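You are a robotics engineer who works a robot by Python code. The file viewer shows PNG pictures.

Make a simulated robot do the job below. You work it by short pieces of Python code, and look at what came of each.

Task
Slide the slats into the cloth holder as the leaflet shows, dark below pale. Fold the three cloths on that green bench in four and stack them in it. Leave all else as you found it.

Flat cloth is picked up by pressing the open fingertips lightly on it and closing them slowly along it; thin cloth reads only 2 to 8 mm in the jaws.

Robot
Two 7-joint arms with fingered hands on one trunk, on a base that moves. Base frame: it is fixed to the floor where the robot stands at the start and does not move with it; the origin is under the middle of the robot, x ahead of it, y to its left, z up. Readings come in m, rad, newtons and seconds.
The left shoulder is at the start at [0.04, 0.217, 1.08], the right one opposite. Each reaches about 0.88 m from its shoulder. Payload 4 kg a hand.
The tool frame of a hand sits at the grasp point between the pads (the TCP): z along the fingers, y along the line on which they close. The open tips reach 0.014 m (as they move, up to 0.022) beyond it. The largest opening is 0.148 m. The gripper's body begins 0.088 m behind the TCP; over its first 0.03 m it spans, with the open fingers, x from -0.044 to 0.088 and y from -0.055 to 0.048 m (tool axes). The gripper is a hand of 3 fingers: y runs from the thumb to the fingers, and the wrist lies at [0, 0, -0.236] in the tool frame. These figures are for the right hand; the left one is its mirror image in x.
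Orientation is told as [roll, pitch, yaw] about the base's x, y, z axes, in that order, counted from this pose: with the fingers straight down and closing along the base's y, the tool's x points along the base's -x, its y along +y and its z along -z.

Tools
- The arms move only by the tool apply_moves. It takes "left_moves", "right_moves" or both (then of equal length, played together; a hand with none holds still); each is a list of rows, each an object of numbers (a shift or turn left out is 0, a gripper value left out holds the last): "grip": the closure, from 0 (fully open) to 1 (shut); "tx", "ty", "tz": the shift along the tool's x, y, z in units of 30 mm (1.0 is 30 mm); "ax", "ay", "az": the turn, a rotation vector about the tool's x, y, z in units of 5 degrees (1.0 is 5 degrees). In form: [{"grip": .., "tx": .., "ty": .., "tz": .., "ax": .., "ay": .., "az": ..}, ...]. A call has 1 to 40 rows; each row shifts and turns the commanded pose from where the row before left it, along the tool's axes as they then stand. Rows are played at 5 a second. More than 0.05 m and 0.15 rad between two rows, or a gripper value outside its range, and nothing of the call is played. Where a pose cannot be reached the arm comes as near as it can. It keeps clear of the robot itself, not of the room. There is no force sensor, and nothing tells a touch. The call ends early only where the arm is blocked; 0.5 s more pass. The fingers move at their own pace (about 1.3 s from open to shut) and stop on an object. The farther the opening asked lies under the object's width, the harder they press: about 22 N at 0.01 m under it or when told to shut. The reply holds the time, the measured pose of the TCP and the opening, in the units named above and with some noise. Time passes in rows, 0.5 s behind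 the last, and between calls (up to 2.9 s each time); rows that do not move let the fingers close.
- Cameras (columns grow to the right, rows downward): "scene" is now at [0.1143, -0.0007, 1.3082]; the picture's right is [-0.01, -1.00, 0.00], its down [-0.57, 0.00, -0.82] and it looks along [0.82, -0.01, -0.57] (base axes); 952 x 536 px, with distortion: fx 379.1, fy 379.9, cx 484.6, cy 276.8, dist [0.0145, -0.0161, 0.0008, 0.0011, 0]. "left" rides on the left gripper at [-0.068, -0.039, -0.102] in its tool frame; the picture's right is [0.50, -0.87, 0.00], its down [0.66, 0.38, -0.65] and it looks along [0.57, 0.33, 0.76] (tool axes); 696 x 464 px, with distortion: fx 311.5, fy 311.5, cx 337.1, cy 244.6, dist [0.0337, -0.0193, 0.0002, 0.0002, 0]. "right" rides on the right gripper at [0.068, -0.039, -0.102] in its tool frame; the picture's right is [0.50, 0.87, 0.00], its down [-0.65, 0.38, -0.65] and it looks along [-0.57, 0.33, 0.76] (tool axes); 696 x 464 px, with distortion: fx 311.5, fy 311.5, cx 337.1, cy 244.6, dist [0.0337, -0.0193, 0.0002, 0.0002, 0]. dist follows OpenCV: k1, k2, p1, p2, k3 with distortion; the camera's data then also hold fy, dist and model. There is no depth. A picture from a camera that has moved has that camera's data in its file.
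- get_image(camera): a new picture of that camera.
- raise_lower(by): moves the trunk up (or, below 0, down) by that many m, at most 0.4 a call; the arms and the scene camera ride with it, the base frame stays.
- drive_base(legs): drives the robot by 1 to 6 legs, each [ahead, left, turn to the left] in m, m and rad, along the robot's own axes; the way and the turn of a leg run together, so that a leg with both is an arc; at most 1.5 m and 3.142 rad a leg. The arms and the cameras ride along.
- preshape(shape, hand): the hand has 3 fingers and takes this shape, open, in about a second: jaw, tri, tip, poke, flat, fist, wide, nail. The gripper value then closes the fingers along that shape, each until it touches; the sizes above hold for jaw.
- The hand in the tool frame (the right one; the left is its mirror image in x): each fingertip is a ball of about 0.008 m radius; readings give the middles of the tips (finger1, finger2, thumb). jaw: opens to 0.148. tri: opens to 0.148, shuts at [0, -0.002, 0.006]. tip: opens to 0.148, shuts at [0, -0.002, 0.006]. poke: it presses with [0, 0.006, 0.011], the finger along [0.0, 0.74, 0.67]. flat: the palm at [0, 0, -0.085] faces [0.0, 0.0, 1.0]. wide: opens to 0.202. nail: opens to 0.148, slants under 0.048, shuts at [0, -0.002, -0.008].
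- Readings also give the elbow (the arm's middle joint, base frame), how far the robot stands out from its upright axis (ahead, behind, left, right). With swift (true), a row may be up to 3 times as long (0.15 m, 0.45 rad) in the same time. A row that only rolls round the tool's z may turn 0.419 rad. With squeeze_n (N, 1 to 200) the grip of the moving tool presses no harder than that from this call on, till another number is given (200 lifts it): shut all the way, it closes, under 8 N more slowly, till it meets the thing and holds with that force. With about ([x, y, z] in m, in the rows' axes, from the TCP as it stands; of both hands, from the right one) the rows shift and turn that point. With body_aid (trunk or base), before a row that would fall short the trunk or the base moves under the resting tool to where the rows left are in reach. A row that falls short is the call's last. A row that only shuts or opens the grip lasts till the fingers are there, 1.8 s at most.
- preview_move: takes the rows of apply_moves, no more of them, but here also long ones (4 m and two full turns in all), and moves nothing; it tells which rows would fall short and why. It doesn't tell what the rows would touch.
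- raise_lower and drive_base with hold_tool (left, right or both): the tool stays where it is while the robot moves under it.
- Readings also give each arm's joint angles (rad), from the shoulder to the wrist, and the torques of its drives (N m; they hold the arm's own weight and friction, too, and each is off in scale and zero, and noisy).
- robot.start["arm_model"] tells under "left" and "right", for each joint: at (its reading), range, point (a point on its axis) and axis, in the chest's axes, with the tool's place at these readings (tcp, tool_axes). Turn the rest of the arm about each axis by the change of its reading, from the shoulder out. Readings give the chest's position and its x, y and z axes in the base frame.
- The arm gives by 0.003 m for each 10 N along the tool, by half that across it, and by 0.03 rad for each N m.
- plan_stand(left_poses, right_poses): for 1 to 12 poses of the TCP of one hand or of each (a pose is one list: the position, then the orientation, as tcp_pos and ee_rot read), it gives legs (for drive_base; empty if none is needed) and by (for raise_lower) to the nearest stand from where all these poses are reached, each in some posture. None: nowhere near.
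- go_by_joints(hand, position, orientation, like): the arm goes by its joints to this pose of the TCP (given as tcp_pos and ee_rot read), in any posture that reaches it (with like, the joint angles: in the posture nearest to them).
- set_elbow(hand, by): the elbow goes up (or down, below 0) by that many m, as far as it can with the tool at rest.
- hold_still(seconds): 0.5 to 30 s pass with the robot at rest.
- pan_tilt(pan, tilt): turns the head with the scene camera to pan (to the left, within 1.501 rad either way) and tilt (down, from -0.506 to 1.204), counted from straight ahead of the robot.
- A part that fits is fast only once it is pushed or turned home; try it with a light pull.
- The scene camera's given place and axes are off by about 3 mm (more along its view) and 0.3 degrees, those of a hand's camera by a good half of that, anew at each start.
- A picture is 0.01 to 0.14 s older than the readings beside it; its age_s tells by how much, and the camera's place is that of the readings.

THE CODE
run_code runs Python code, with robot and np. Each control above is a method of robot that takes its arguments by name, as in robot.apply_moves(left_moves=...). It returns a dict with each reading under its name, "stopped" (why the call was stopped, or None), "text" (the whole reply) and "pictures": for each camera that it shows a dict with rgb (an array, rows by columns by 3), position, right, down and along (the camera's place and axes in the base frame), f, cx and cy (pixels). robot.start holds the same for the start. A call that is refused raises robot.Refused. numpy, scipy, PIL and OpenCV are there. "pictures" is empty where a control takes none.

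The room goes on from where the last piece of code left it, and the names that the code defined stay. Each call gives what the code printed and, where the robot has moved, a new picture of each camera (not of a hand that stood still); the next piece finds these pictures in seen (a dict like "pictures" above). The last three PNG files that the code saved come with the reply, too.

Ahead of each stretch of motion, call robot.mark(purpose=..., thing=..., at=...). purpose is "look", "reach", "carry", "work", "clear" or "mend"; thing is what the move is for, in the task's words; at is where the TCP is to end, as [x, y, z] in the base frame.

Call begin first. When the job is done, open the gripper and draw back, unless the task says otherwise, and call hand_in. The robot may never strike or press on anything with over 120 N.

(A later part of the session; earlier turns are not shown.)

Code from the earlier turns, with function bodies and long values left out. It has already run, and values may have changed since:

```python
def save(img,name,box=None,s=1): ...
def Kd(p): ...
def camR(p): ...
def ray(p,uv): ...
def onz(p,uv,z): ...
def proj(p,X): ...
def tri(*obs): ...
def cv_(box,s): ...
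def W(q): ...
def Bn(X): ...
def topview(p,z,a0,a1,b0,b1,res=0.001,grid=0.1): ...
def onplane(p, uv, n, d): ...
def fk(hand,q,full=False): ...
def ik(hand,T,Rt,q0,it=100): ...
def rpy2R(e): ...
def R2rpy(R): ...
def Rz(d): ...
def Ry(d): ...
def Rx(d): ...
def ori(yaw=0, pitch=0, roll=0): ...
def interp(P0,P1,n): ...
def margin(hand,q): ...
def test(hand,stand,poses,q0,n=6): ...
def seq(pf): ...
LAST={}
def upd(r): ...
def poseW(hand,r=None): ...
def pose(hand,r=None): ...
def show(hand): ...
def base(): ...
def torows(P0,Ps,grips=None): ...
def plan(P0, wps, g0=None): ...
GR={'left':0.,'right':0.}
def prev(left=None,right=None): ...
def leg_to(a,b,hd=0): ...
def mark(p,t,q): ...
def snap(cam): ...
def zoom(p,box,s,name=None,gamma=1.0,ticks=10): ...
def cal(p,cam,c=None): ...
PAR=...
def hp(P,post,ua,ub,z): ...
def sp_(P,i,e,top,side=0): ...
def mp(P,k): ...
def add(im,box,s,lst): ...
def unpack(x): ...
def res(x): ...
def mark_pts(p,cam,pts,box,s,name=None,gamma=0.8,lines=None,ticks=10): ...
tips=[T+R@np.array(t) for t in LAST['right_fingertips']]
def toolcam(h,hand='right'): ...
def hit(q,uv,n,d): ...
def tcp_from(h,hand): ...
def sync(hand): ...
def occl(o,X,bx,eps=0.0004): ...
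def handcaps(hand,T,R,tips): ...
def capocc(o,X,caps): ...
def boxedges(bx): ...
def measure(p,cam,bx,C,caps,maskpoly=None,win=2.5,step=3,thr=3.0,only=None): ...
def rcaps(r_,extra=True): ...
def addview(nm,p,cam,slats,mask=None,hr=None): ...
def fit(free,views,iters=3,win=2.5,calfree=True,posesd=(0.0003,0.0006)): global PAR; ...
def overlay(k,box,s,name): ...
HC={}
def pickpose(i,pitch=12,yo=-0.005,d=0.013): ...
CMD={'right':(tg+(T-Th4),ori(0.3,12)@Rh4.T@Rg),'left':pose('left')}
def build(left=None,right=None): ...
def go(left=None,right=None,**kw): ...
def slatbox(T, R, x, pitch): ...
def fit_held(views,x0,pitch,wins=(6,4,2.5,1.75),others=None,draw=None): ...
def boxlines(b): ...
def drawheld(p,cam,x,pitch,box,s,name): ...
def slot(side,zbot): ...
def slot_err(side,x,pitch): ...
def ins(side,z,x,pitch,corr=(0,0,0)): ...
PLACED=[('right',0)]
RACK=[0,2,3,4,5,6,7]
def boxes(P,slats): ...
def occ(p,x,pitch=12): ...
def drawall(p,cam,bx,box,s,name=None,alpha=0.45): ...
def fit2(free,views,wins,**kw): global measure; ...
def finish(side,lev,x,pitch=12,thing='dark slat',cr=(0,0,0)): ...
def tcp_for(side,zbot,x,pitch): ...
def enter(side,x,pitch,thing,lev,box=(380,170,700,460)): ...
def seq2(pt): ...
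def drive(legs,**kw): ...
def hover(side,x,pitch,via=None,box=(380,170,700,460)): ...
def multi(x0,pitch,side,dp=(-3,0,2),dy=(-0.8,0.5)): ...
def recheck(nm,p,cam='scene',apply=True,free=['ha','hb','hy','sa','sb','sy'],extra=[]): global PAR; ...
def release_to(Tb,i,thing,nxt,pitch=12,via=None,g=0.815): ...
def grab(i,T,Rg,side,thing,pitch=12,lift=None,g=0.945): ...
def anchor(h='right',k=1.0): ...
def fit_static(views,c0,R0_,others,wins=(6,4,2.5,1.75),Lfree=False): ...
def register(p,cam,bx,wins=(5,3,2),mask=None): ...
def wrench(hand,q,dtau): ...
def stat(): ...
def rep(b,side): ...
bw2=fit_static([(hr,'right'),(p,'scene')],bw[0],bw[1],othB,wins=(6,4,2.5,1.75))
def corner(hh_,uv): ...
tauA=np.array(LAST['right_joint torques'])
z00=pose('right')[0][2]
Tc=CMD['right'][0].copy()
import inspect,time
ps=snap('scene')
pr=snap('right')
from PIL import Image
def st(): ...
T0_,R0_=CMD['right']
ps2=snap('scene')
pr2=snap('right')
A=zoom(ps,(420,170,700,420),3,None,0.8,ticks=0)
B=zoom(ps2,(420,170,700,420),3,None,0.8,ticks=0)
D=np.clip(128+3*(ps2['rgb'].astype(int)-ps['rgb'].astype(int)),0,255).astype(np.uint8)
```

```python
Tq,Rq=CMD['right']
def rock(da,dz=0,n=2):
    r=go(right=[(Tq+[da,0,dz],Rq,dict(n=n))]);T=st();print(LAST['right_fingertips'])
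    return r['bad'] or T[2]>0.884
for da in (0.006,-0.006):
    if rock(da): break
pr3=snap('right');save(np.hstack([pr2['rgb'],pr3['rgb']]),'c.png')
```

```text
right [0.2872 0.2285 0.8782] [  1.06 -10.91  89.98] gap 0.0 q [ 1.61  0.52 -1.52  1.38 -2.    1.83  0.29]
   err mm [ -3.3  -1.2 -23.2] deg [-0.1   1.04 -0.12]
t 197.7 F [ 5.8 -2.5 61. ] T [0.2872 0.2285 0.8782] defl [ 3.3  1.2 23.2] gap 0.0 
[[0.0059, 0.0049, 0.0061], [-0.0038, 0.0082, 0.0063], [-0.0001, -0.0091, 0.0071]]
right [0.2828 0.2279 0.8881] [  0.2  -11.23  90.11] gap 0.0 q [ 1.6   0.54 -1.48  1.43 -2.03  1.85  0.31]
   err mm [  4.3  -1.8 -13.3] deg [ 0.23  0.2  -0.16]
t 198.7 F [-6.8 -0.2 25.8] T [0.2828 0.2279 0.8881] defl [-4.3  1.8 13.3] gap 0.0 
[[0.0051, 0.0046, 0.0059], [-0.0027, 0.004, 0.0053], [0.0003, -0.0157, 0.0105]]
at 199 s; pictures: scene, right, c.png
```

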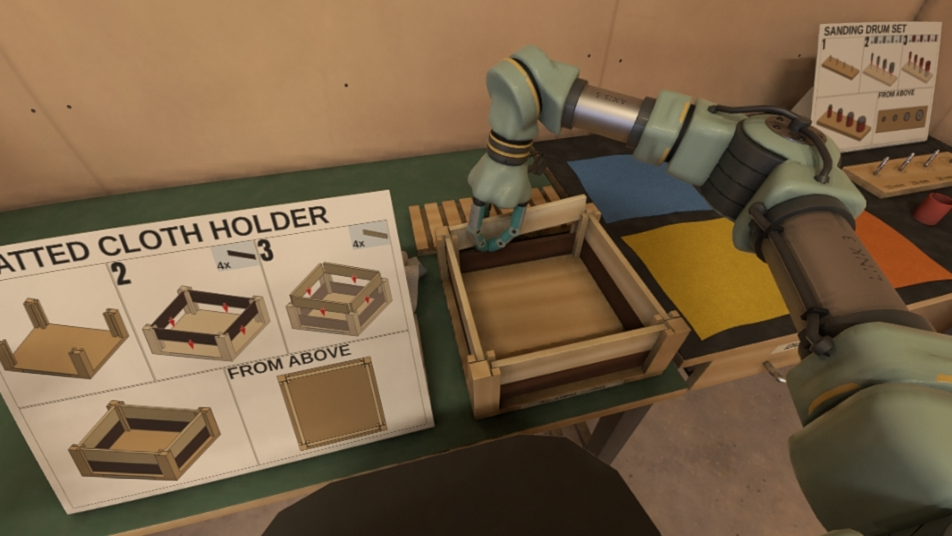

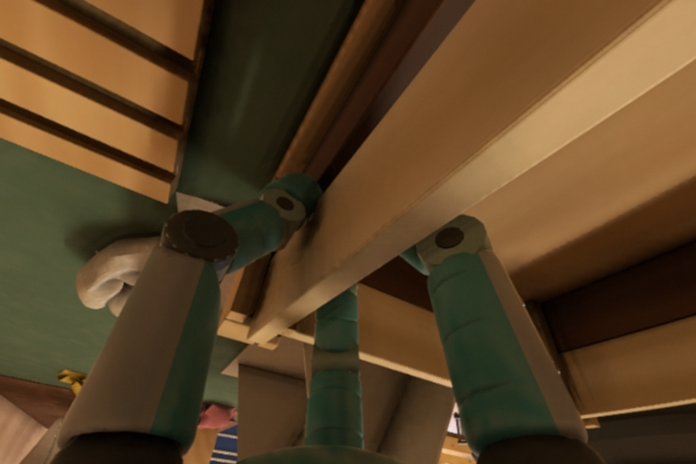

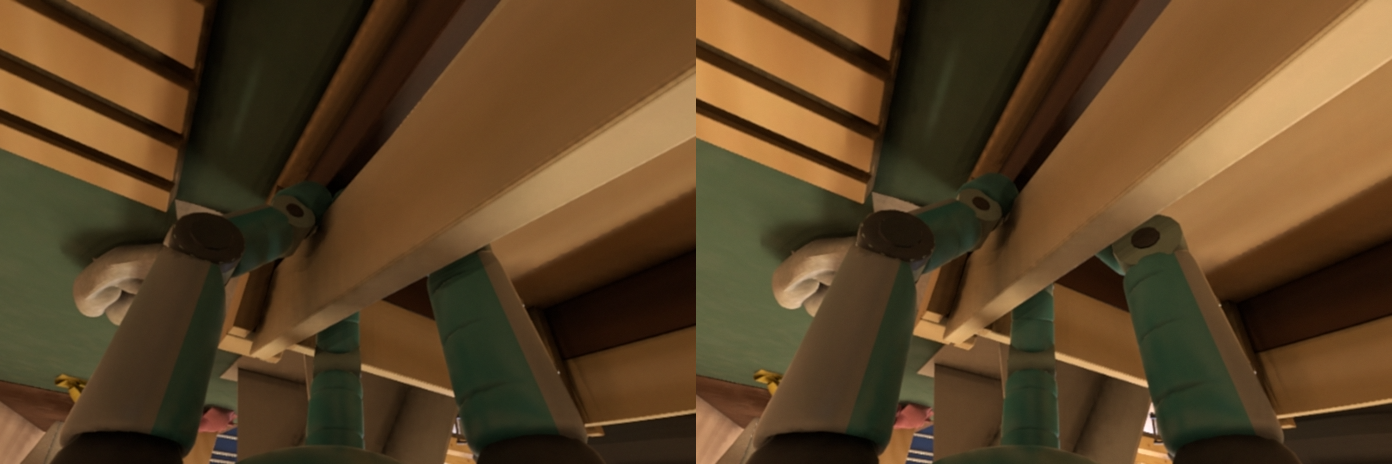

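```python
pics={}
def collect(n,v,d=0):
    if isinstance(v,dict):
        if 'rgb' in v and 'position' in v: pics[n]=v
        elif d<2:
            for k,x in v.items(): collect(n+'.'+str(k),x,d+1)
    elif isinstance(v,(list,tuple)) and d<2 and len(v)<30:
        for i,x in enumerate(v): collect(n+'[%d]'%i,x,d+1)
for n,v in list(globals().items()):
    if n not in('pics',) and not n.startswith('_'): collect(n,v)
print(len(pics))
seenid=set();rows=[]
posts={'BR':(0.2894,0.05),'BL':(0.2894,0.293),'FR':(0.046,0.05),'FL':(0.046,0.293)}
for n,p in pics.items():
    if id(p['rgb']) in seenid or p['rgb'].shape[1]!=696: continue
    seenid.add(id(p['rgb']))
    for k,(a,b) in posts.items():
        X=W([a,b,0.905]);c=(X-np.array(p['position']))@camR(p)
        if c[2]>0.02 and abs(c[0]/c[2])<1.0 and abs(c[1]/c[2])<0.7: rows.append((round(np.linalg.norm(c),3),n,k,Bn(np.array(p['position'])).round(3),p.get('read',{}).get('t')))
rows.sort(key=lambda x:x[0])
for x in rows[:25]: print(x)
print(PAR)
```

```text
74
(np.float64(0.145), 'hA', 'FL', array([0.004, 0.255, 1.038]), 140.2)
(np.float64(0.15), 'hB', 'BR', array([0.326, 0.01 , 1.044]), 161.6)
(np.float64(0.153), 'hD', 'BR', array([0.319, 0.01 , 1.05 ]), 186.9)
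(np.float64(0.154), 'hr', 'BR', array([0.333, 0.011, 1.048]), 188.0)
(np.float64(0.163), 'h', 'BL', array([0.326, 0.144, 0.962]), 195.6)
(np.float64(0.163), 'pr', 'BL', array([0.326, 0.144, 0.962]), 195.6)
(np.float64(0.164), 'pr2', 'BL', array([0.325, 0.144, 0.964]), 197.1)
(np.float64(0.17), 'seen.right', 'BL', array([0.322, 0.142, 0.975]), None)
(np.float64(0.17), 'HC.right', 'BL', array([0.322, 0.142, 0.975]), 198.7)
(np.float64(0.17), 'pr3', 'BL', array([0.322, 0.142, 0.975]), 198.7)
(np.float64(0.19), 'hC', 'BL', array([0.325, 0.16 , 1.036]), 174.7)
(np.float64(0.219), 'h10', 'BR', array([0.075, 0.019, 0.937]), 24.5)
(np.float64(0.242), 'VIEW.h13.p', 'BL', array([0.319, 0.08 , 1.017]), 37.0)
(np.float64(0.244), 'h9', 'BR', array([0.076, 0.018, 1.019]), 23.0)
(np.float64(0.247), 'h0', 'FR', array([-0.057, -0.075,  1.092]), 0.0)
(np.float64(0.252), 'VIEW.h12.p', 'BL', array([0.32 , 0.081, 1.038]), 35.7)
(np.float64(0.255), 'VIEW.h8.p', 'BR', array([0.076, 0.016, 1.04 ]), 21.5)
(np.float64(0.266), 'h3', 'BR', array([0.104, 0.089, 1.092]), 11.6)
(np.float64(0.318), 'hA', 'BL', array([0.004, 0.255, 1.038]), 140.2)
(np.float64(0.318), 'hB', 'BL', array([0.326, 0.01 , 1.044]), 161.6)
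(np.float64(0.319), 'hr', 'BL', array([0.333, 0.011, 1.048]), 188.0)
(np.float64(0.32), 'hD', 'BL', array([0.319, 0.01 , 1.05 ]), 186.9)
(np.float64(0.322), 'h', 'FL', array([0.326, 0.144, 0.962]), 195.6)
(np.float64(0.322), 'pr', 'FL', array([0.326, 0.144, 0.962]), 195.6)
(np.float64(0.322), 'pr2', 'FL', array([0.325, 0.144, 0.964]), 197.1)
{'ha': np.float64(0.16766002519552226), 'hb': np.float64(0.17131971869587675), 'hy': np.float64(0.00547813328774477), 'S': np.float64(0.1378795966788866), 'z0': np.float64(0.801089704493662), 'tb': np.float64(0.011715570430473329), 'zt': np.float64(0.9079020945401776), 'c': np.float64(0.021405566590372672), 'l': np.float64(0.010707522571079327), 'w': np.float64(0.010761934856095423), 'L': np.float64(0.22671933651417295), 'H': np.float64(0.04408697641955434), 't': np.float64(0.00876892555956356), 'sa': np.float64(0.4322602598054191), 'sb': np.float64(0.18267811054136823), 'sp': np.float64(0.03799280258634526), 'sy': np.float64(0.005231231747677016), 'zs': np.float64(0.8080173051214503)}
at 199 s; pictures: none, as the robot has not moved
```

```python
def around(p,q,hw,s,g=0.8):
    X=W(q);K,dd=Kd(p);c=(X-np.array(p['position']))@camR(p);u=K[0,0]*c[0]/c[2]+K[0,2];v=K[1,1]*c[1]/c[2]+K[1,2]
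    return zoom(p,(int(u-hw),int(v-hw),int(u+hw),int(v+hw)),s,None,g,ticks=0)
save(np.hstack([around(pics[n],(0.2894,0.055,0.91),60,5) for n in('hB','hD','hr')]),'a.png')
save(np.hstack([around(pics['pr'],(0.2894,0.29,0.90),60,5),around(pics['hC'],(0.2894,0.29,0.90),60,5),around(pics['hA'],(0.046,0.29,0.90),60,5)]),'b.png')
save(np.hstack([around(pics['h10'],(0.2894,0.05,0.90),40,7.5),around(pics['VIEW.h13.p'],(0.2894,0.29,0.90),40,7.5),around(pics['h0'],(0.046,0.05,0.90),40,7.5)]),'c.png')
```

```text
at 199 s; pictures: a.png, b.png, c.png
```

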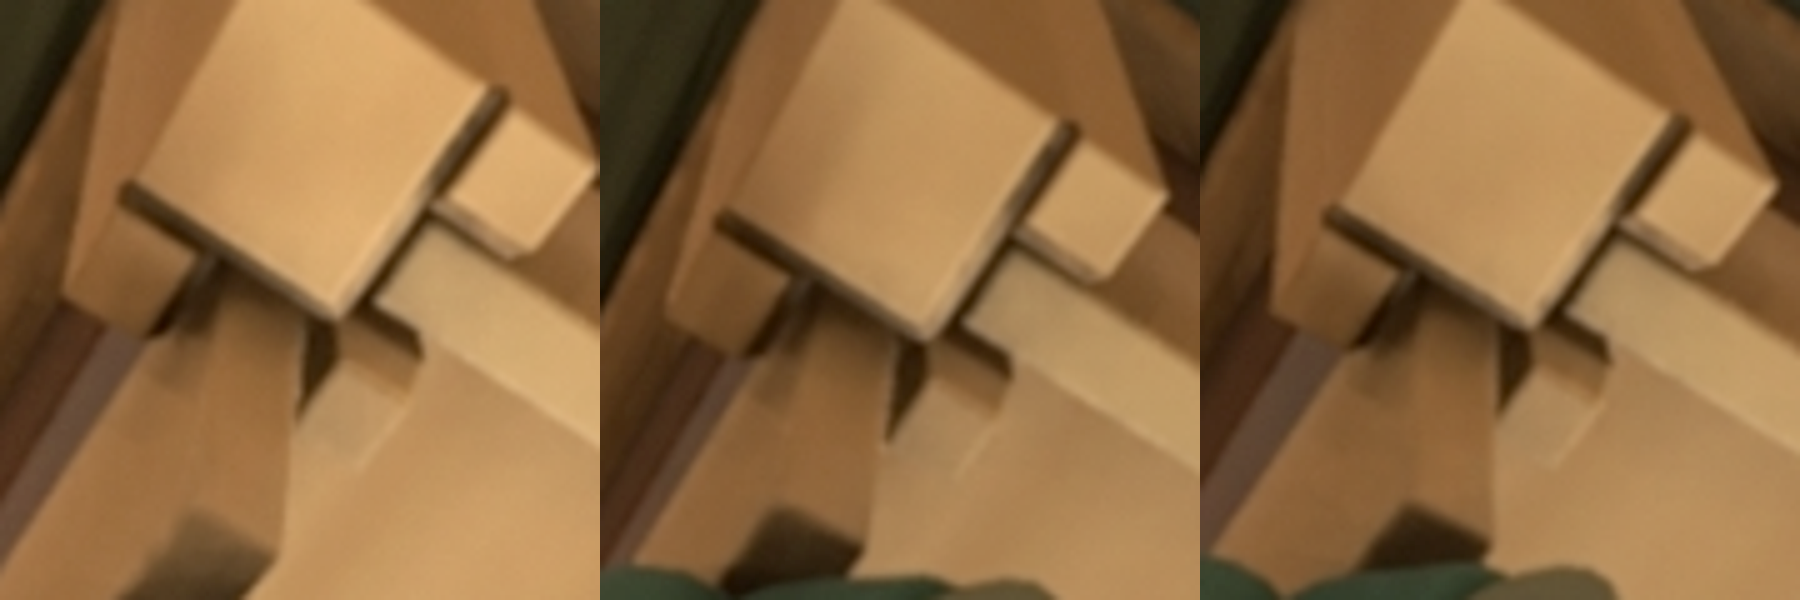

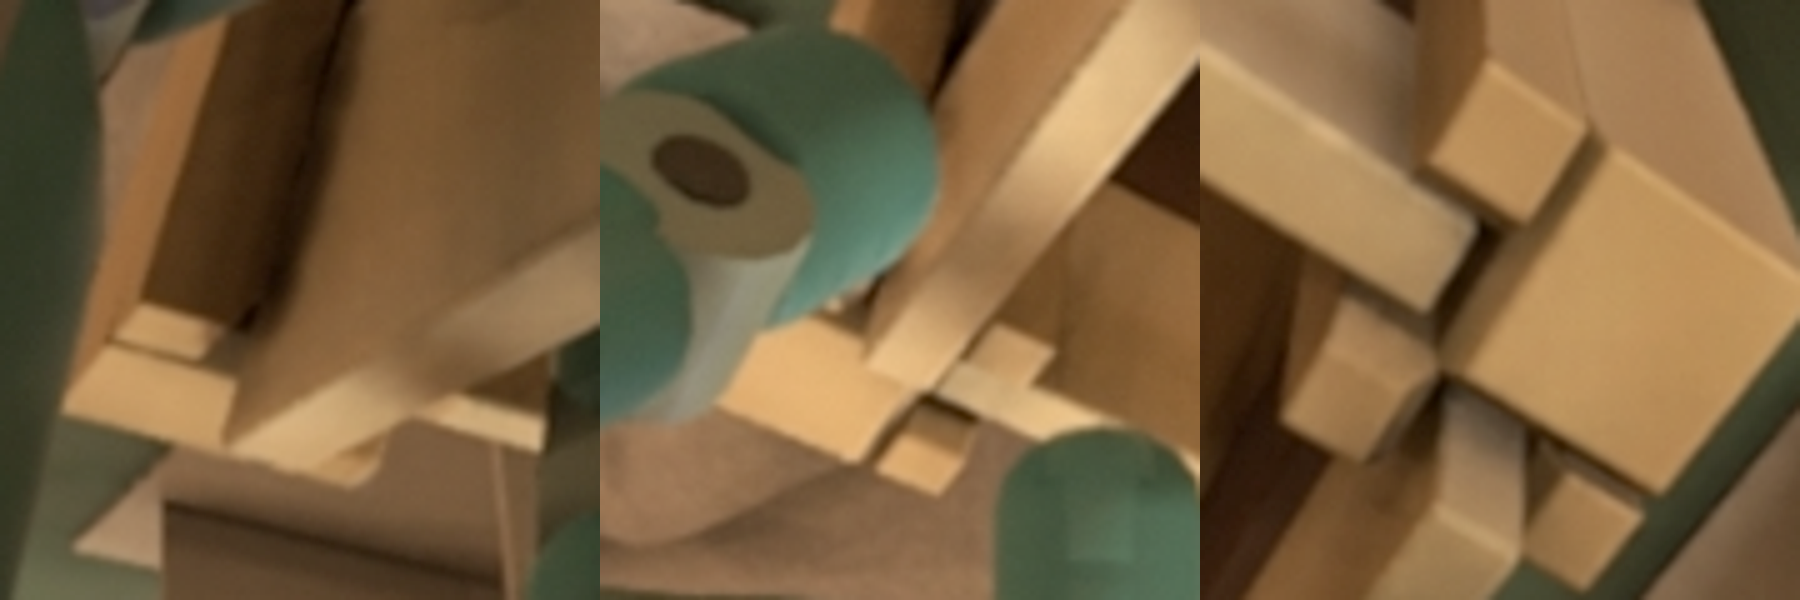

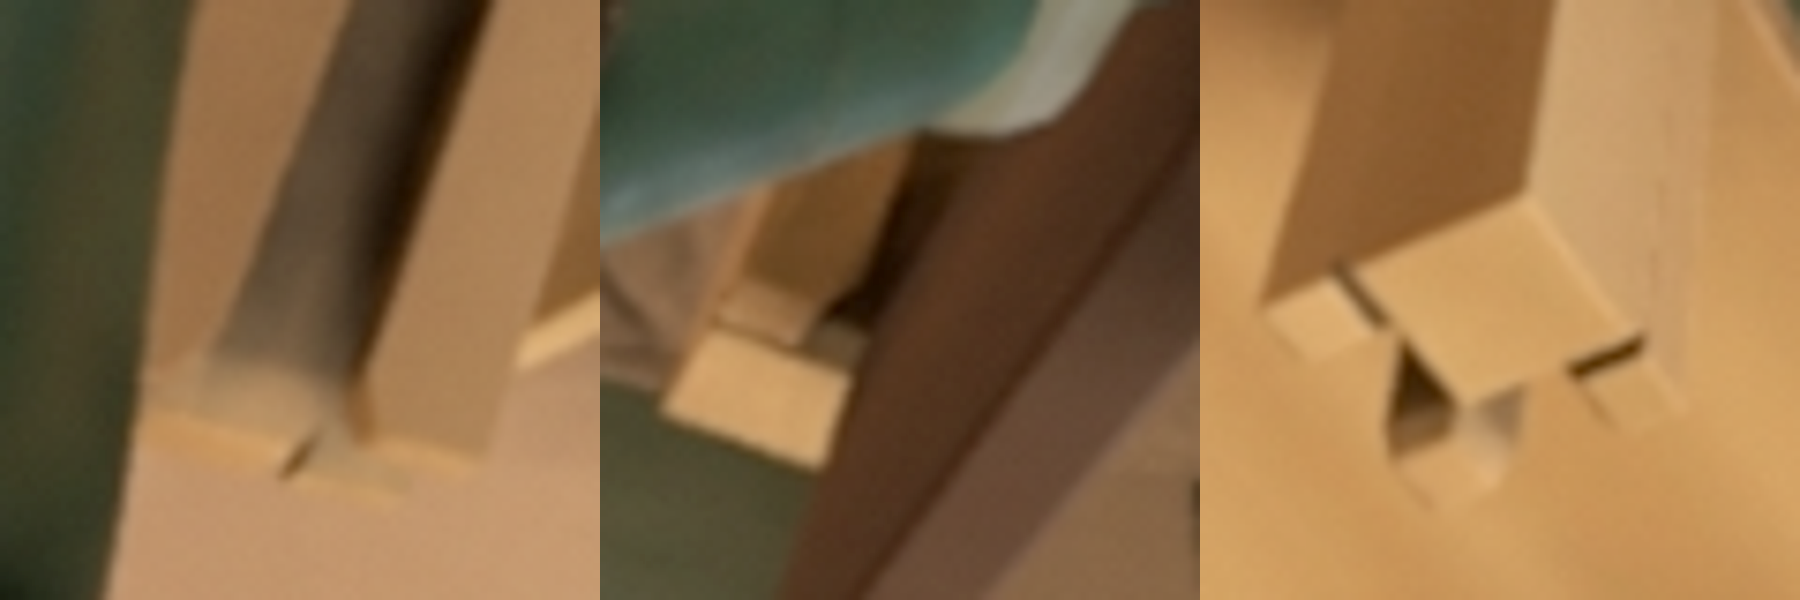

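```python
Rw=ori(0,20)
def thumb_tcp(P,R,g=0.3,zt=0.011): return np.array(P)-R@np.array([0,-(0.008+0.074*(1-g)),zt])
Pb=np.array([0.317,0.088,0.923])
Tn=pose('right')[0]
wps=[(np.array([0.284,0.2285,0.888]),None,dict(n=3,g=0.72)),
     (np.array([0.284,0.222,0.955]),None,dict(v=0.12)),
     (thumb_tcp(Pb,Rw)+[0,0,0.055],Rw,dict(v=0.12,g=0.3,ramp=True))]
prev(right=wps)
```

```text
17 rows: every row is in reach
right fingertips at the last pose, as now bent (base frame): [[0.773, -0.24, 0.979], [0.78, -0.245, 0.984], [0.768, -0.26, 0.978]]
at 199 s; pictures: scene
```

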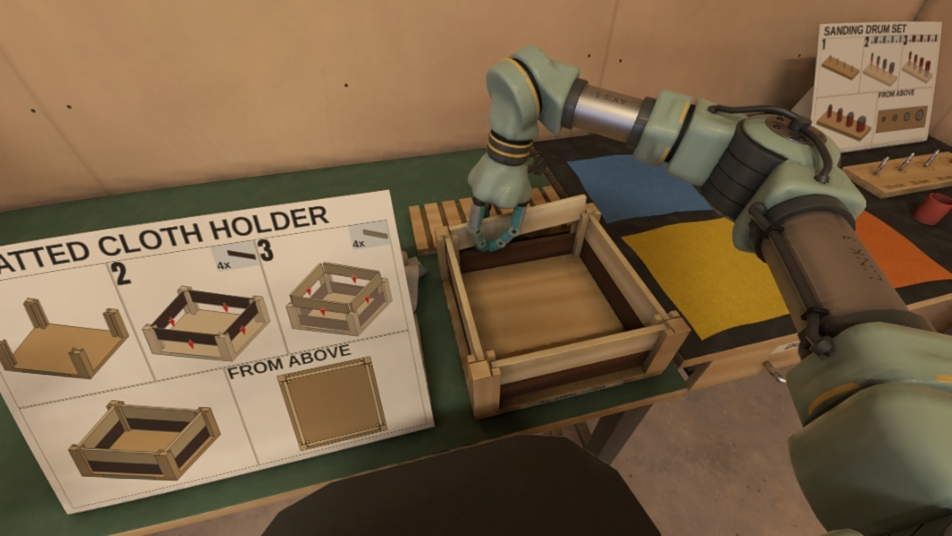

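```python
mark('mend','pale slat',thumb_tcp(Pb,Rw))
wps[1]=(np.array([0.284,0.222,0.962]),None,dict(v=0.12))
r=go(right=wps)
print(LAST['right_fingertips'])
def tips(h):
    T,R=pose(h);return np.array([T+R@np.array(f) for f in LAST[h+'_fingertips']])
print(tips('right').round(4))
hW=HC['right']
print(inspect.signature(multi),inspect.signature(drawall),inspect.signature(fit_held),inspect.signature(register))
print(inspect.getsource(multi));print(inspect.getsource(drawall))
```

```text
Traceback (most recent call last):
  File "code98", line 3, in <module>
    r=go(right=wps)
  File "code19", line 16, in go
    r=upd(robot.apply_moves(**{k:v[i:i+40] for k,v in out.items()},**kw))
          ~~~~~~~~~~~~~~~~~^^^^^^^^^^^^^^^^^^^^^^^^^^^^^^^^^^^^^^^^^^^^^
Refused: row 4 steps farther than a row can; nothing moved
at 199 s; pictures: scene
```

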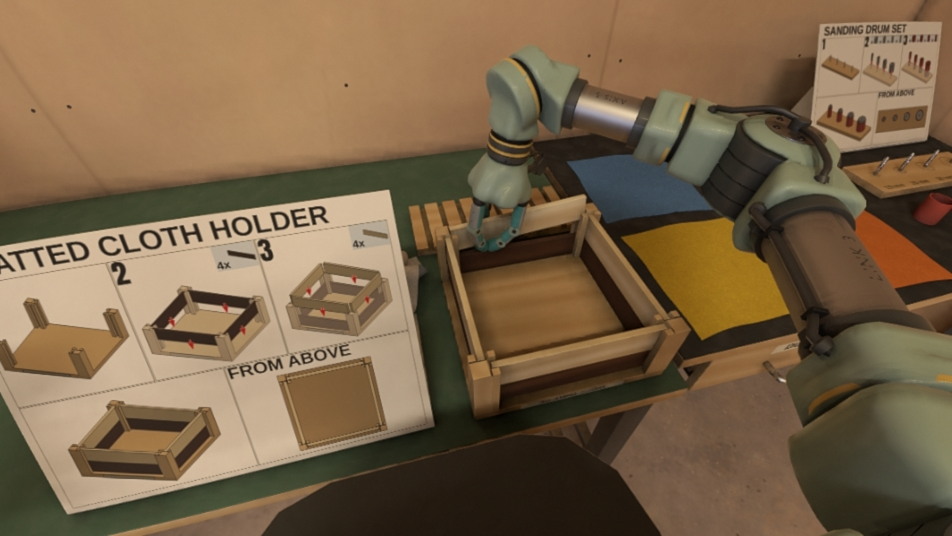

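```python
wps=[(np.array([0.284,0.2285,0.888]),None,dict(n=3,g=0.72,ramp=False)),
     (np.array([0.284,0.222,0.962]),None,dict(v=0.025)),
     (thumb_tcp(Pb,Rw)+[0,0,0.05],Rw,dict(v=0.04,w=0.145,g=0.3))]
mark('mend','pale slat',thumb_tcp(Pb,Rw))
r=go(right=wps)
print(LAST['right_fingertips'])
def tips(h):
    T,R=pose(h);return np.array([T+R@np.array(f) for f in LAST[h+'_fingertips']])
print(tips('right').round(4))
hW=HC['right']
bx=boxes(PAR,PLACED+RACK)
try:
    drawall(hW,'right',bx+[bw2],(150,100,650,464),2.5,'a.png')
except Exception as e: print(e)
```

```text
right [0.3136 0.1469 0.9809] [  0.24 -20.21  -0.47] gap 0.1028 q [ 1.69  0.67 -1.35  1.6  -2.43  2.02  1.81]
   err mm [ 0.3 -0.9 -2.4] deg [ 0.23 -0.21 -0.38]
[[0.0523, 0.0304, 0.0067], [-0.0522, 0.0302, 0.0057], [0.0004, -0.0604, 0.0057]]
[[0.267  0.1778 0.9567]
 [0.3647 0.1767 0.9937]
 [0.3148 0.0866 0.9752]]
at 203 s; pictures: scene, right, a.png
```

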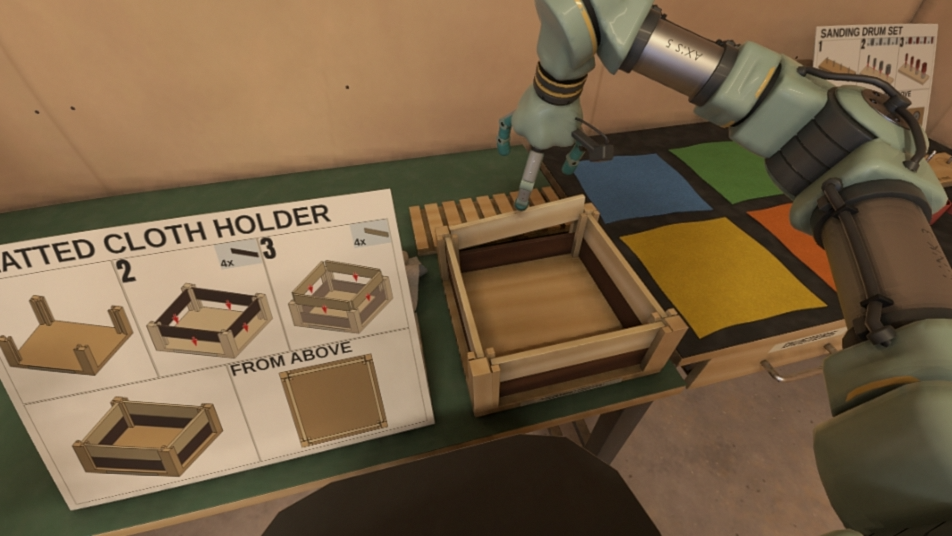

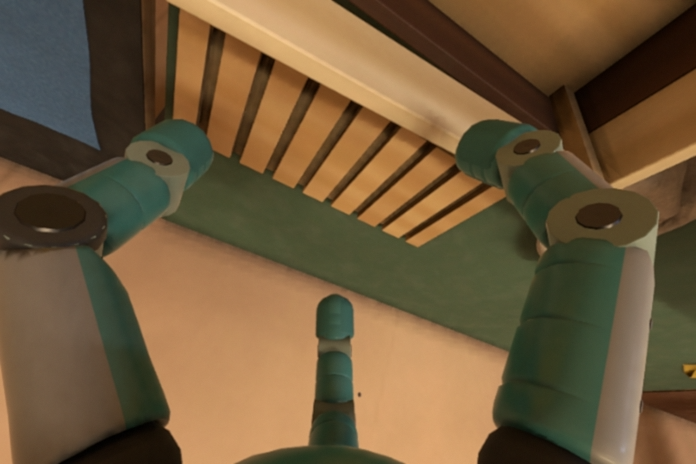

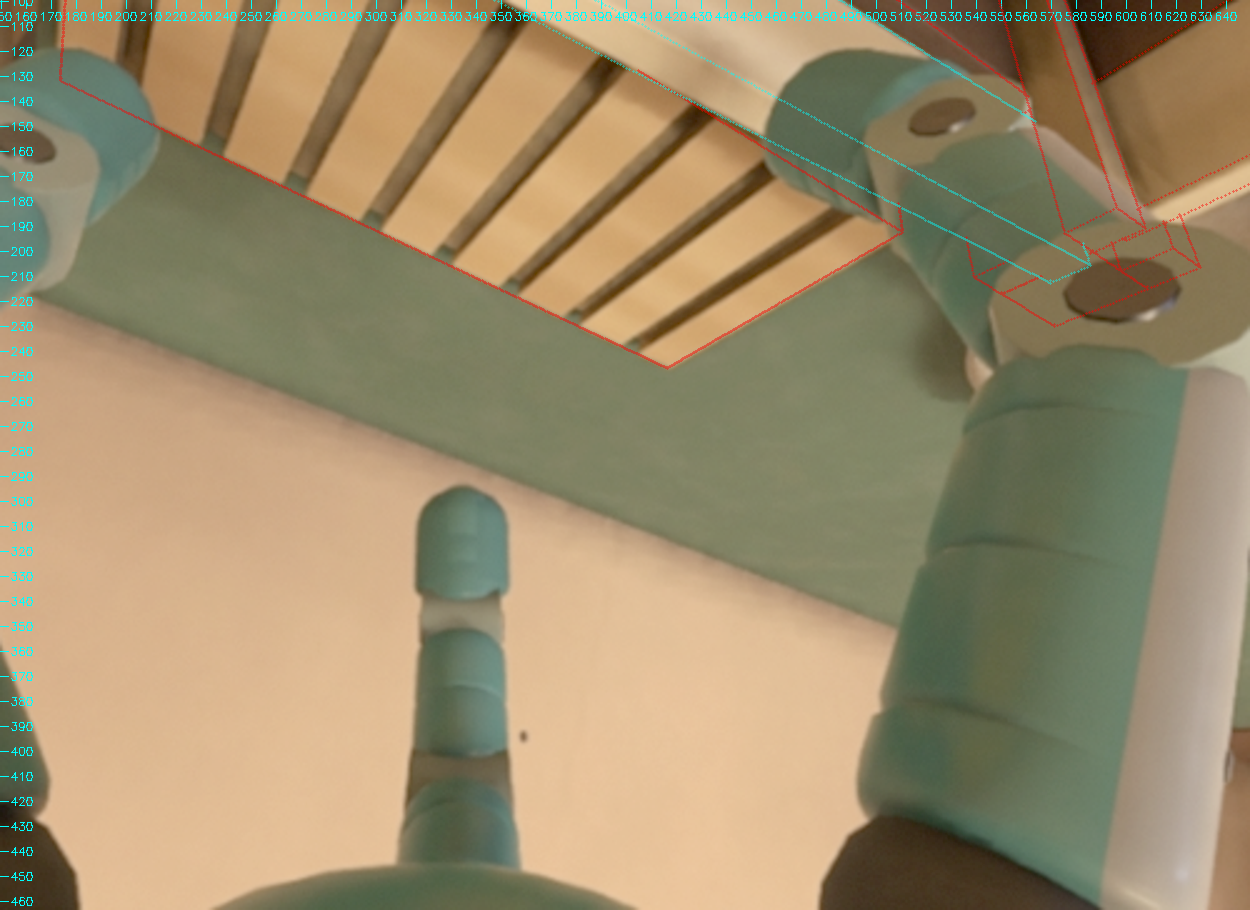

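```python
Pb=np.array([0.3195,0.088,0.9245]);Tb=thumb_tcp(Pb,Rw,zt=0.006)
r=go(right=[(Tb,Rw,dict(v=0.02))]);tauA=np.array(LAST['right_joint torques']);print(tips('right').round(4))
s0=snap('scene');h0_=HC['right']
r=go(right=[(Tb+[-0.022,0,-0.003],Rw,dict(n=4))]);st();print(tips('right').round(4));print(LAST['right_fingertips'],np.round(LAST['right_joint torques'],1))
s1=snap('scene');h1_=HC['right']
save(np.hstack([zoom(s0,(500,150,640,260),6,None,0.8,0),zoom(s1,(500,150,640,260),6,None,0.8,0)]),'a.png')
save(np.hstack([h0_['rgb'],h1_['rgb']]),'b.png')
```

```text
right [0.3192 0.147  0.9301] [  0.26 -20.09  -0.37] gap 0.1028 q [ 1.58  0.67 -1.34  1.62 -2.46  1.93  1.86]
   err mm [ 1.7 -0.8 -0. ] deg [ 0.24 -0.1  -0.28]
[[0.2725 0.1777 0.906 ]
 [0.3703 0.1769 0.9428]
 [0.3205 0.0866 0.9244]]
right [0.3004 0.1477 0.9274] [ -0.15 -20.46   0.61] gap 0.1028 q [ 1.57  0.71 -1.34  1.72 -2.47  1.95  1.9 ]
   err mm [ 5.  -0.1  0.2] deg [-0.14 -0.47  0.56]
t 205.0 F [-9.2 -3.5 -2.6] T [0.3004 0.1477 0.9274] defl [-5.   0.1 -0.2] gap 0.1028 
[[0.2535 0.1776 0.9027]
 [0.351  0.1784 0.9402]
 [0.3026 0.0873 0.922 ]]
[[0.0523, 0.0304, 0.0067], [-0.0522, 0.0302, 0.0057], [0.0004, -0.0604, 0.0057]] [20.9  1.2  5.6  1.4  1.8  1.   0.4]
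at 205 s; pictures: scene, right, a.png, b.png
```

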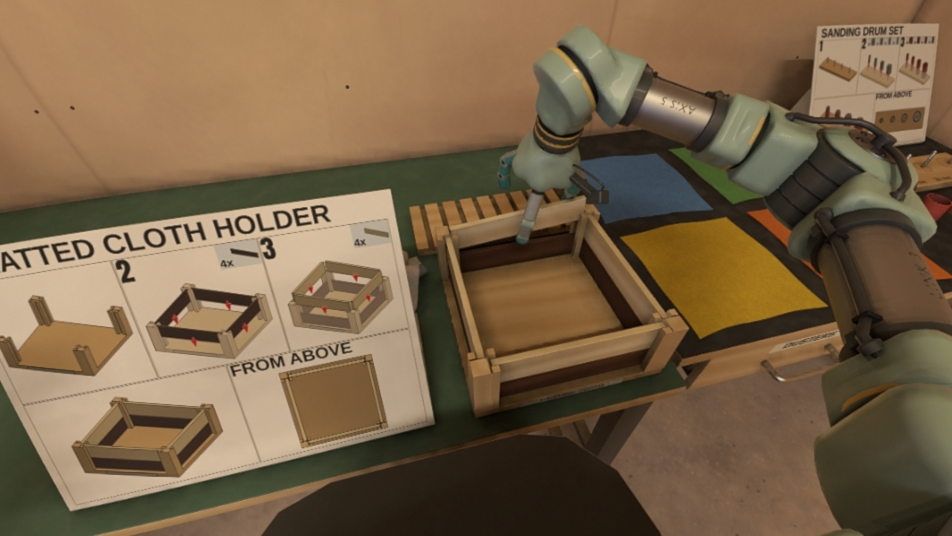

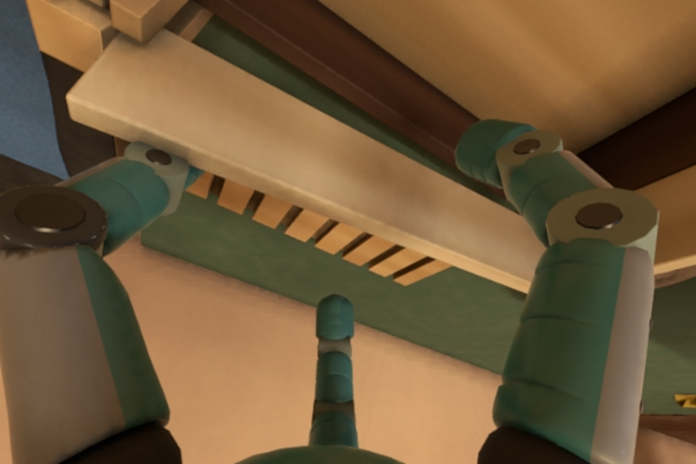

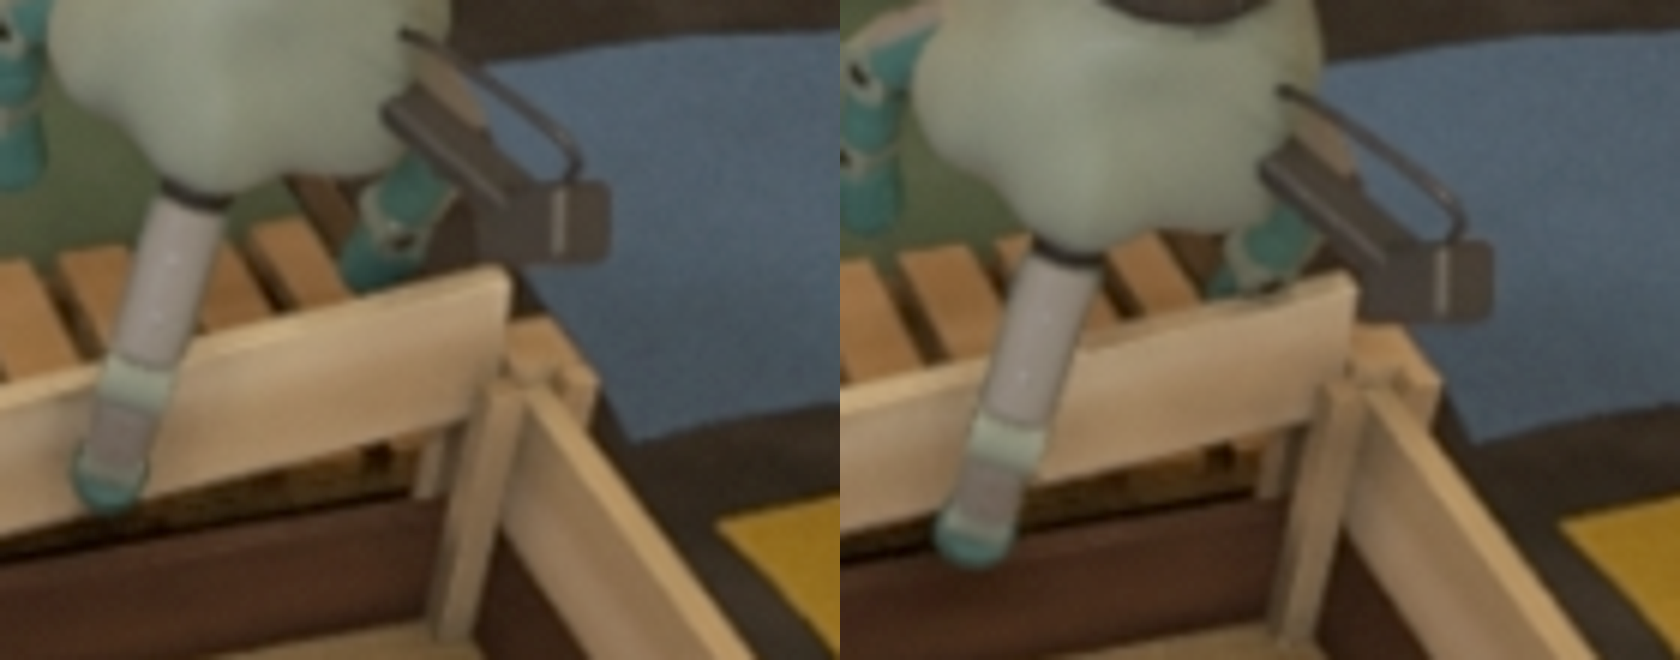

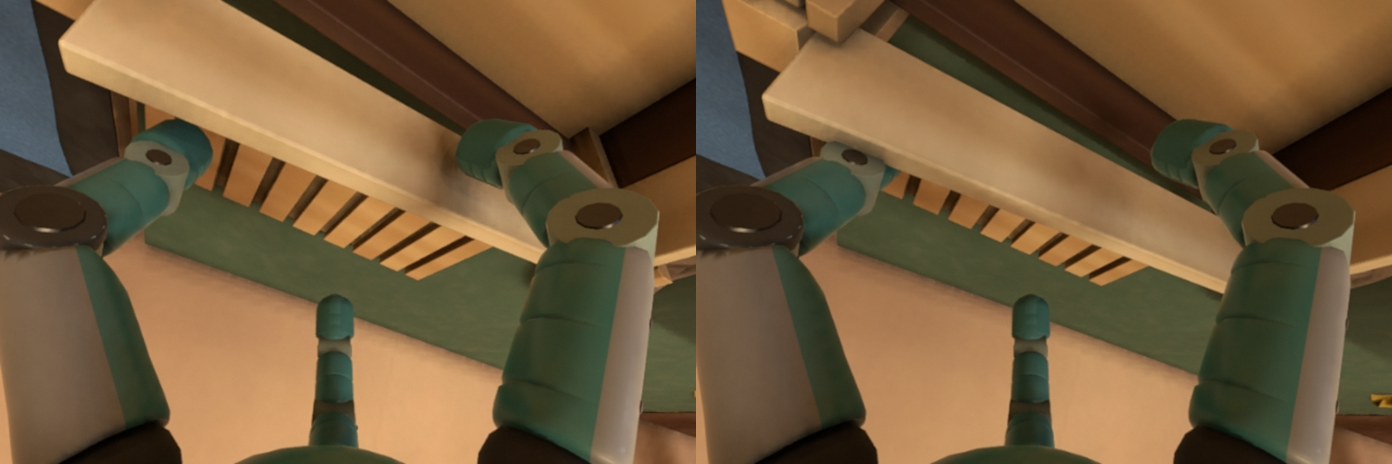

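```python
bx=boxes(PAR,PLACED+RACK)
def fitslat(h,s,b0,draw=None):
    v=[(register(h,'right',bx+[b0]),'right'),(register(s,'scene',bx+[b0],wins=(3,2)),'scene')]
    b=fit_static(v,b0[0],b0[1],bx,wins=(8,5,3,1.75));rep(b,'back')
    if draw: drawall(v[0][0],'right',bx+[b],(0,0,696,330),2,draw)
    return b
rep(bw2,'back')
bw3=fitslat(h0_,s0,bw2,'a.png')
b0=(bw3[0]+[-0.001,0,0],Ry(-2)@bw3[1],bw3[2],'held')
bw4=fitslat(h1_,s1,b0,'b.png')
```

```text
[[-115.4, -0.2, -14.1], [-110.5, -0.8, 29.7], [109.9, 0.9, -39.4], [114.8, 0.3, 4.4]] [0.7747 6.4024 0.2239]
reg 72 [ 0.3 -0.  -0.1  0.7  0.3  0.5]
reg 449 [ 0.3 -0.  -0.1  0.  -0.4  0.6]
[(83, np.float64(0.16)), (100, np.float64(0.14))]
[[-114.4, 0.3, -13.9], [-110.0, 0.5, 30.0], [111.1, 1.2, -36.7], [115.6, 1.4, 7.2]] [-0.1459  5.7677  0.2334]
reg 87 [-0.   0.  -0.  -1.   0.4  3. ]
reg 443 [ 0.2 -0.  -0.3  0.2 -0.3  0.3]
[(97, np.float64(0.19)), (105, np.float64(0.16))]
[[-114.4, 0.1, -14.2], [-110.1, 2.8, 29.5], [111.3, -1.3, -36.4], [115.6, 1.4, 7.4]] [-3.5501  5.6106 -0.1826]
at 205 s; pictures: a.png, b.png
```

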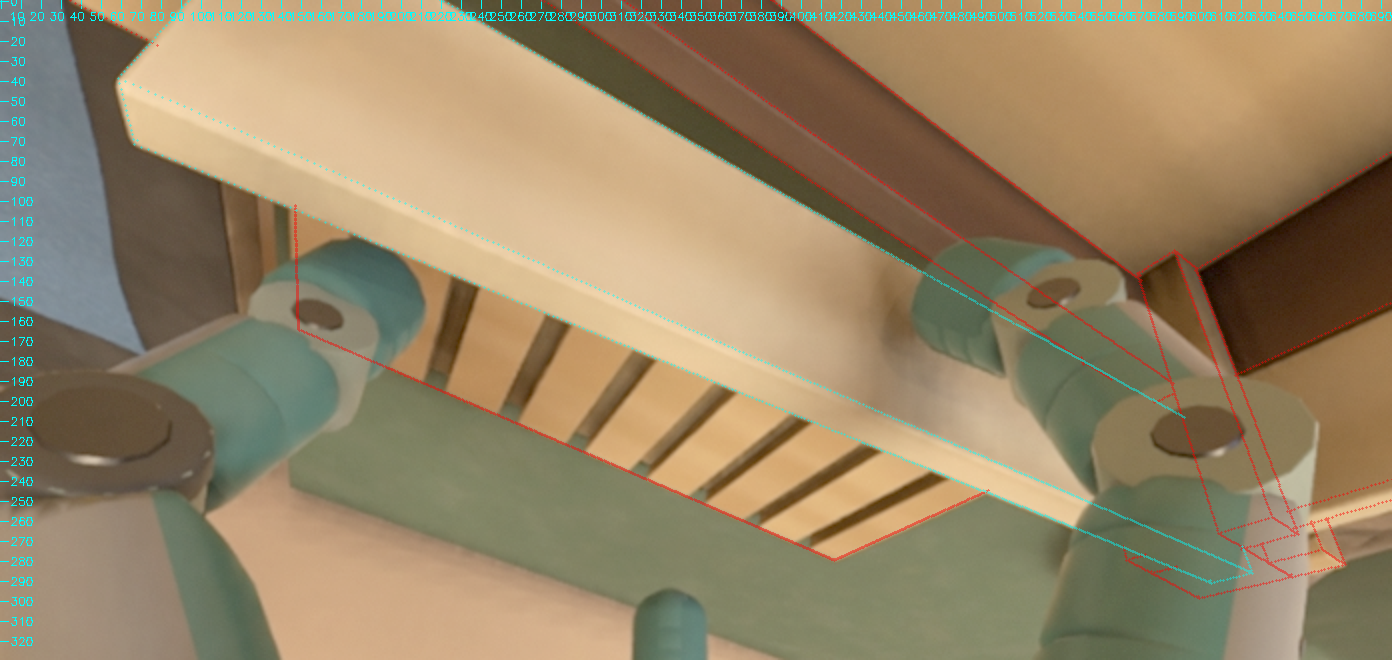

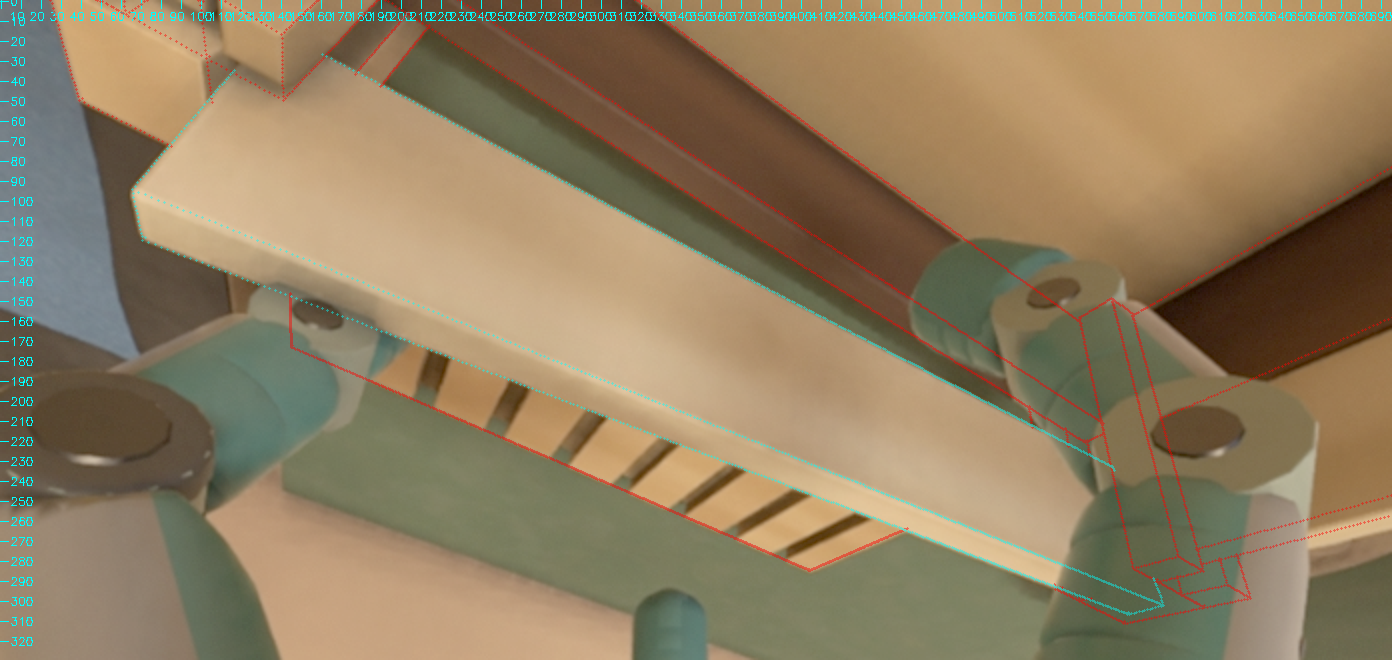

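```python
Rp=ori(0,2)
Tp=np.array([0.2862,0.084,0.950])
Tnow=CMD['right'][0]
mark('mend','pale slat',Tp)
r=go(right=[(Tnow+[0.014,0,0.012],None,dict(n=1)),(Tnow+[0.012,0,0.055],None,dict(n=2)),(Tp+[0,0,0.028],Rp,dict(n=4,g=1.0)),(Tp+[0,0,0.006],Rp,dict(n=3))])
tauA=np.array(LAST['right_joint torques']);print(tips('right').round(4))
h2_=HC['right'];s2=snap('scene')
bw5=fitslat(h2_,s2,bw4,'a.png');print(bw5[0]+bw5[1]@np.array([-0.098,0,0.022]))
```

```text
right [0.2874 0.083  0.9546] [ 0.13 -2.03 -0.11] gap 0.0289 q [ 1.74  0.7  -1.49  1.35 -2.27  2.17  1.48]
   err mm [ 1.2 -1.  -1.4] deg [ 0.13 -0.03 -0.11]
[[0.2705 0.0928 0.9478]
 [0.3055 0.093  0.9487]
 [0.2871 0.0563 0.9483]]
reg 139 [ 0.8  0.8  0.1  0.6  0.6 -0. ]
reg 454 [ 0.3 -0.1 -0.2 -0.2 -0.4  0.5]
[(33, np.float64(0.27)), (113, np.float64(0.09))]
[[-114.8, -0.1, -14.8], [-110.5, 1.2, 29.1], [110.9, -0.0, -36.7], [115.2, 1.3, 7.1]] [-1.6832  5.5579  0.1004]
[0.2888 0.0768 0.9354]
at 208 s; pictures: scene, right, a.png
```

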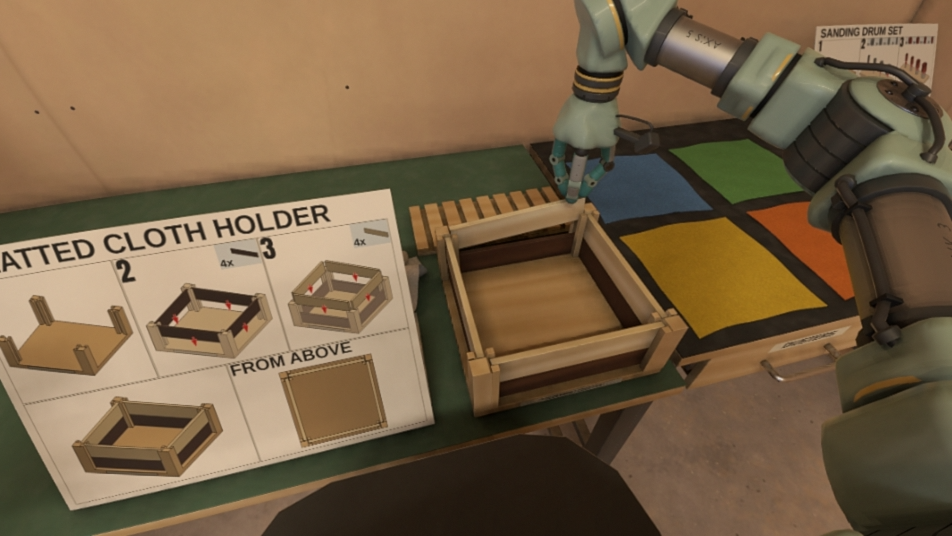

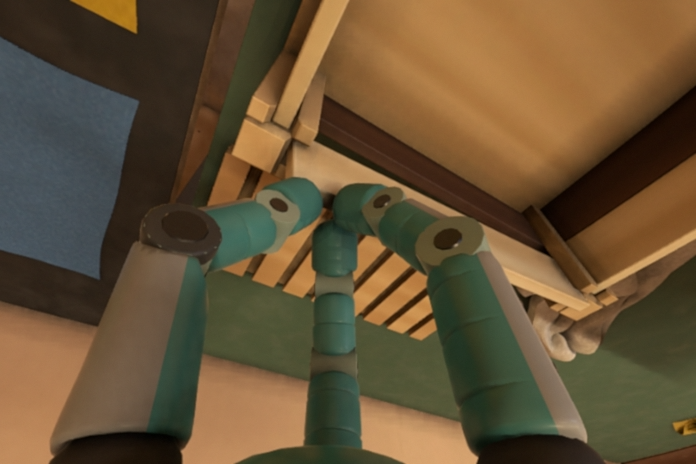

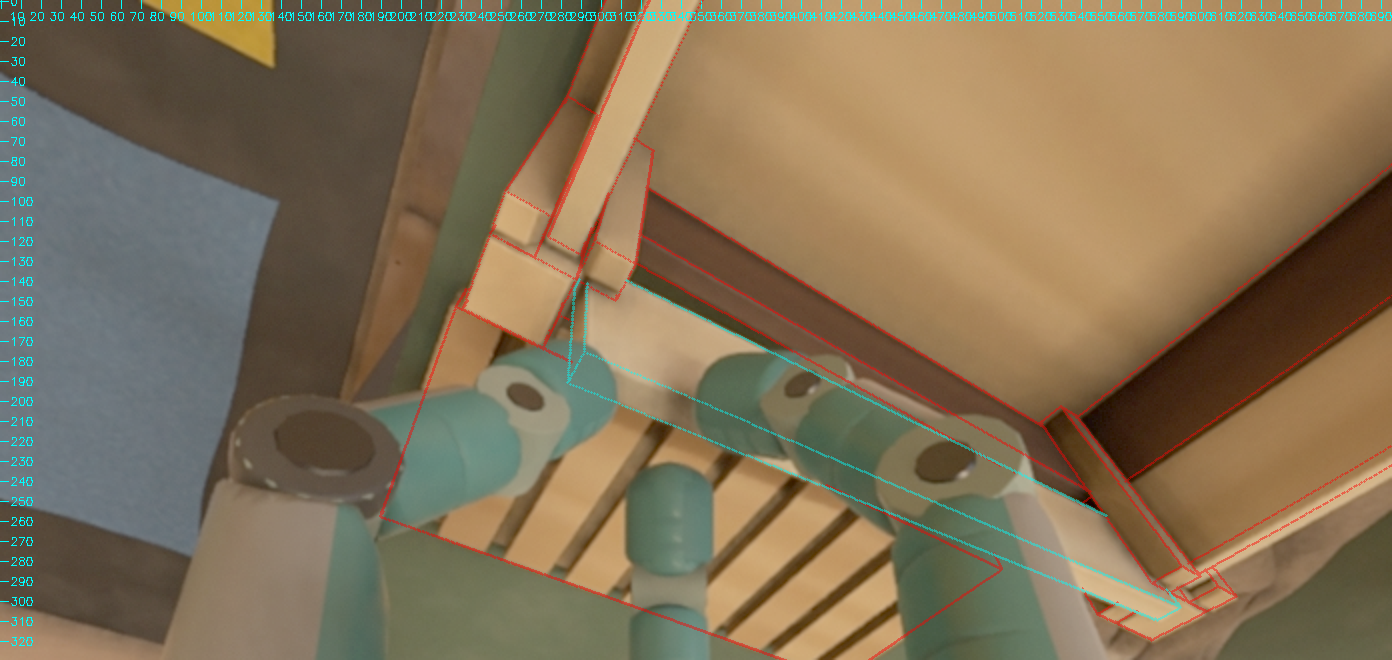

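```python
Tp=np.array([0.2876,0.084,0.950]);Td=Tp+[0,0,-0.016]
r=go(right=[(Td,Rp,dict(n=4)),(Td+[0.009,0,0],Rp,dict(n=2)),(Td+[-0.009,0,0],Rp,dict(n=3))]);st()
print(tips('right').round(4))
h3_=HC['right'];s3=snap('scene')
zoom(s3,(420,150,700,330),4,'a.png',0.8,0)
```

```text
right [0.2783 0.0848 0.9318] [ 0.12 -2.03 -0.07] gap 0.0 q [ 1.69  0.73 -1.48  1.42 -2.27  2.14  1.54]
   err mm [-0.3  0.8 -2.2] deg [ 0.12 -0.03 -0.07]
t 210.4 F [-0.8  0.3  0.7] T [0.2783 0.0848 0.9318] defl [ 0.3 -0.8  2.2] gap 0.0 
[[0.2739 0.087  0.9252]
 [0.2839 0.0863 0.9262]
 [0.2785 0.079  0.9269]]
at 210 s; pictures: scene, right, a.png
```

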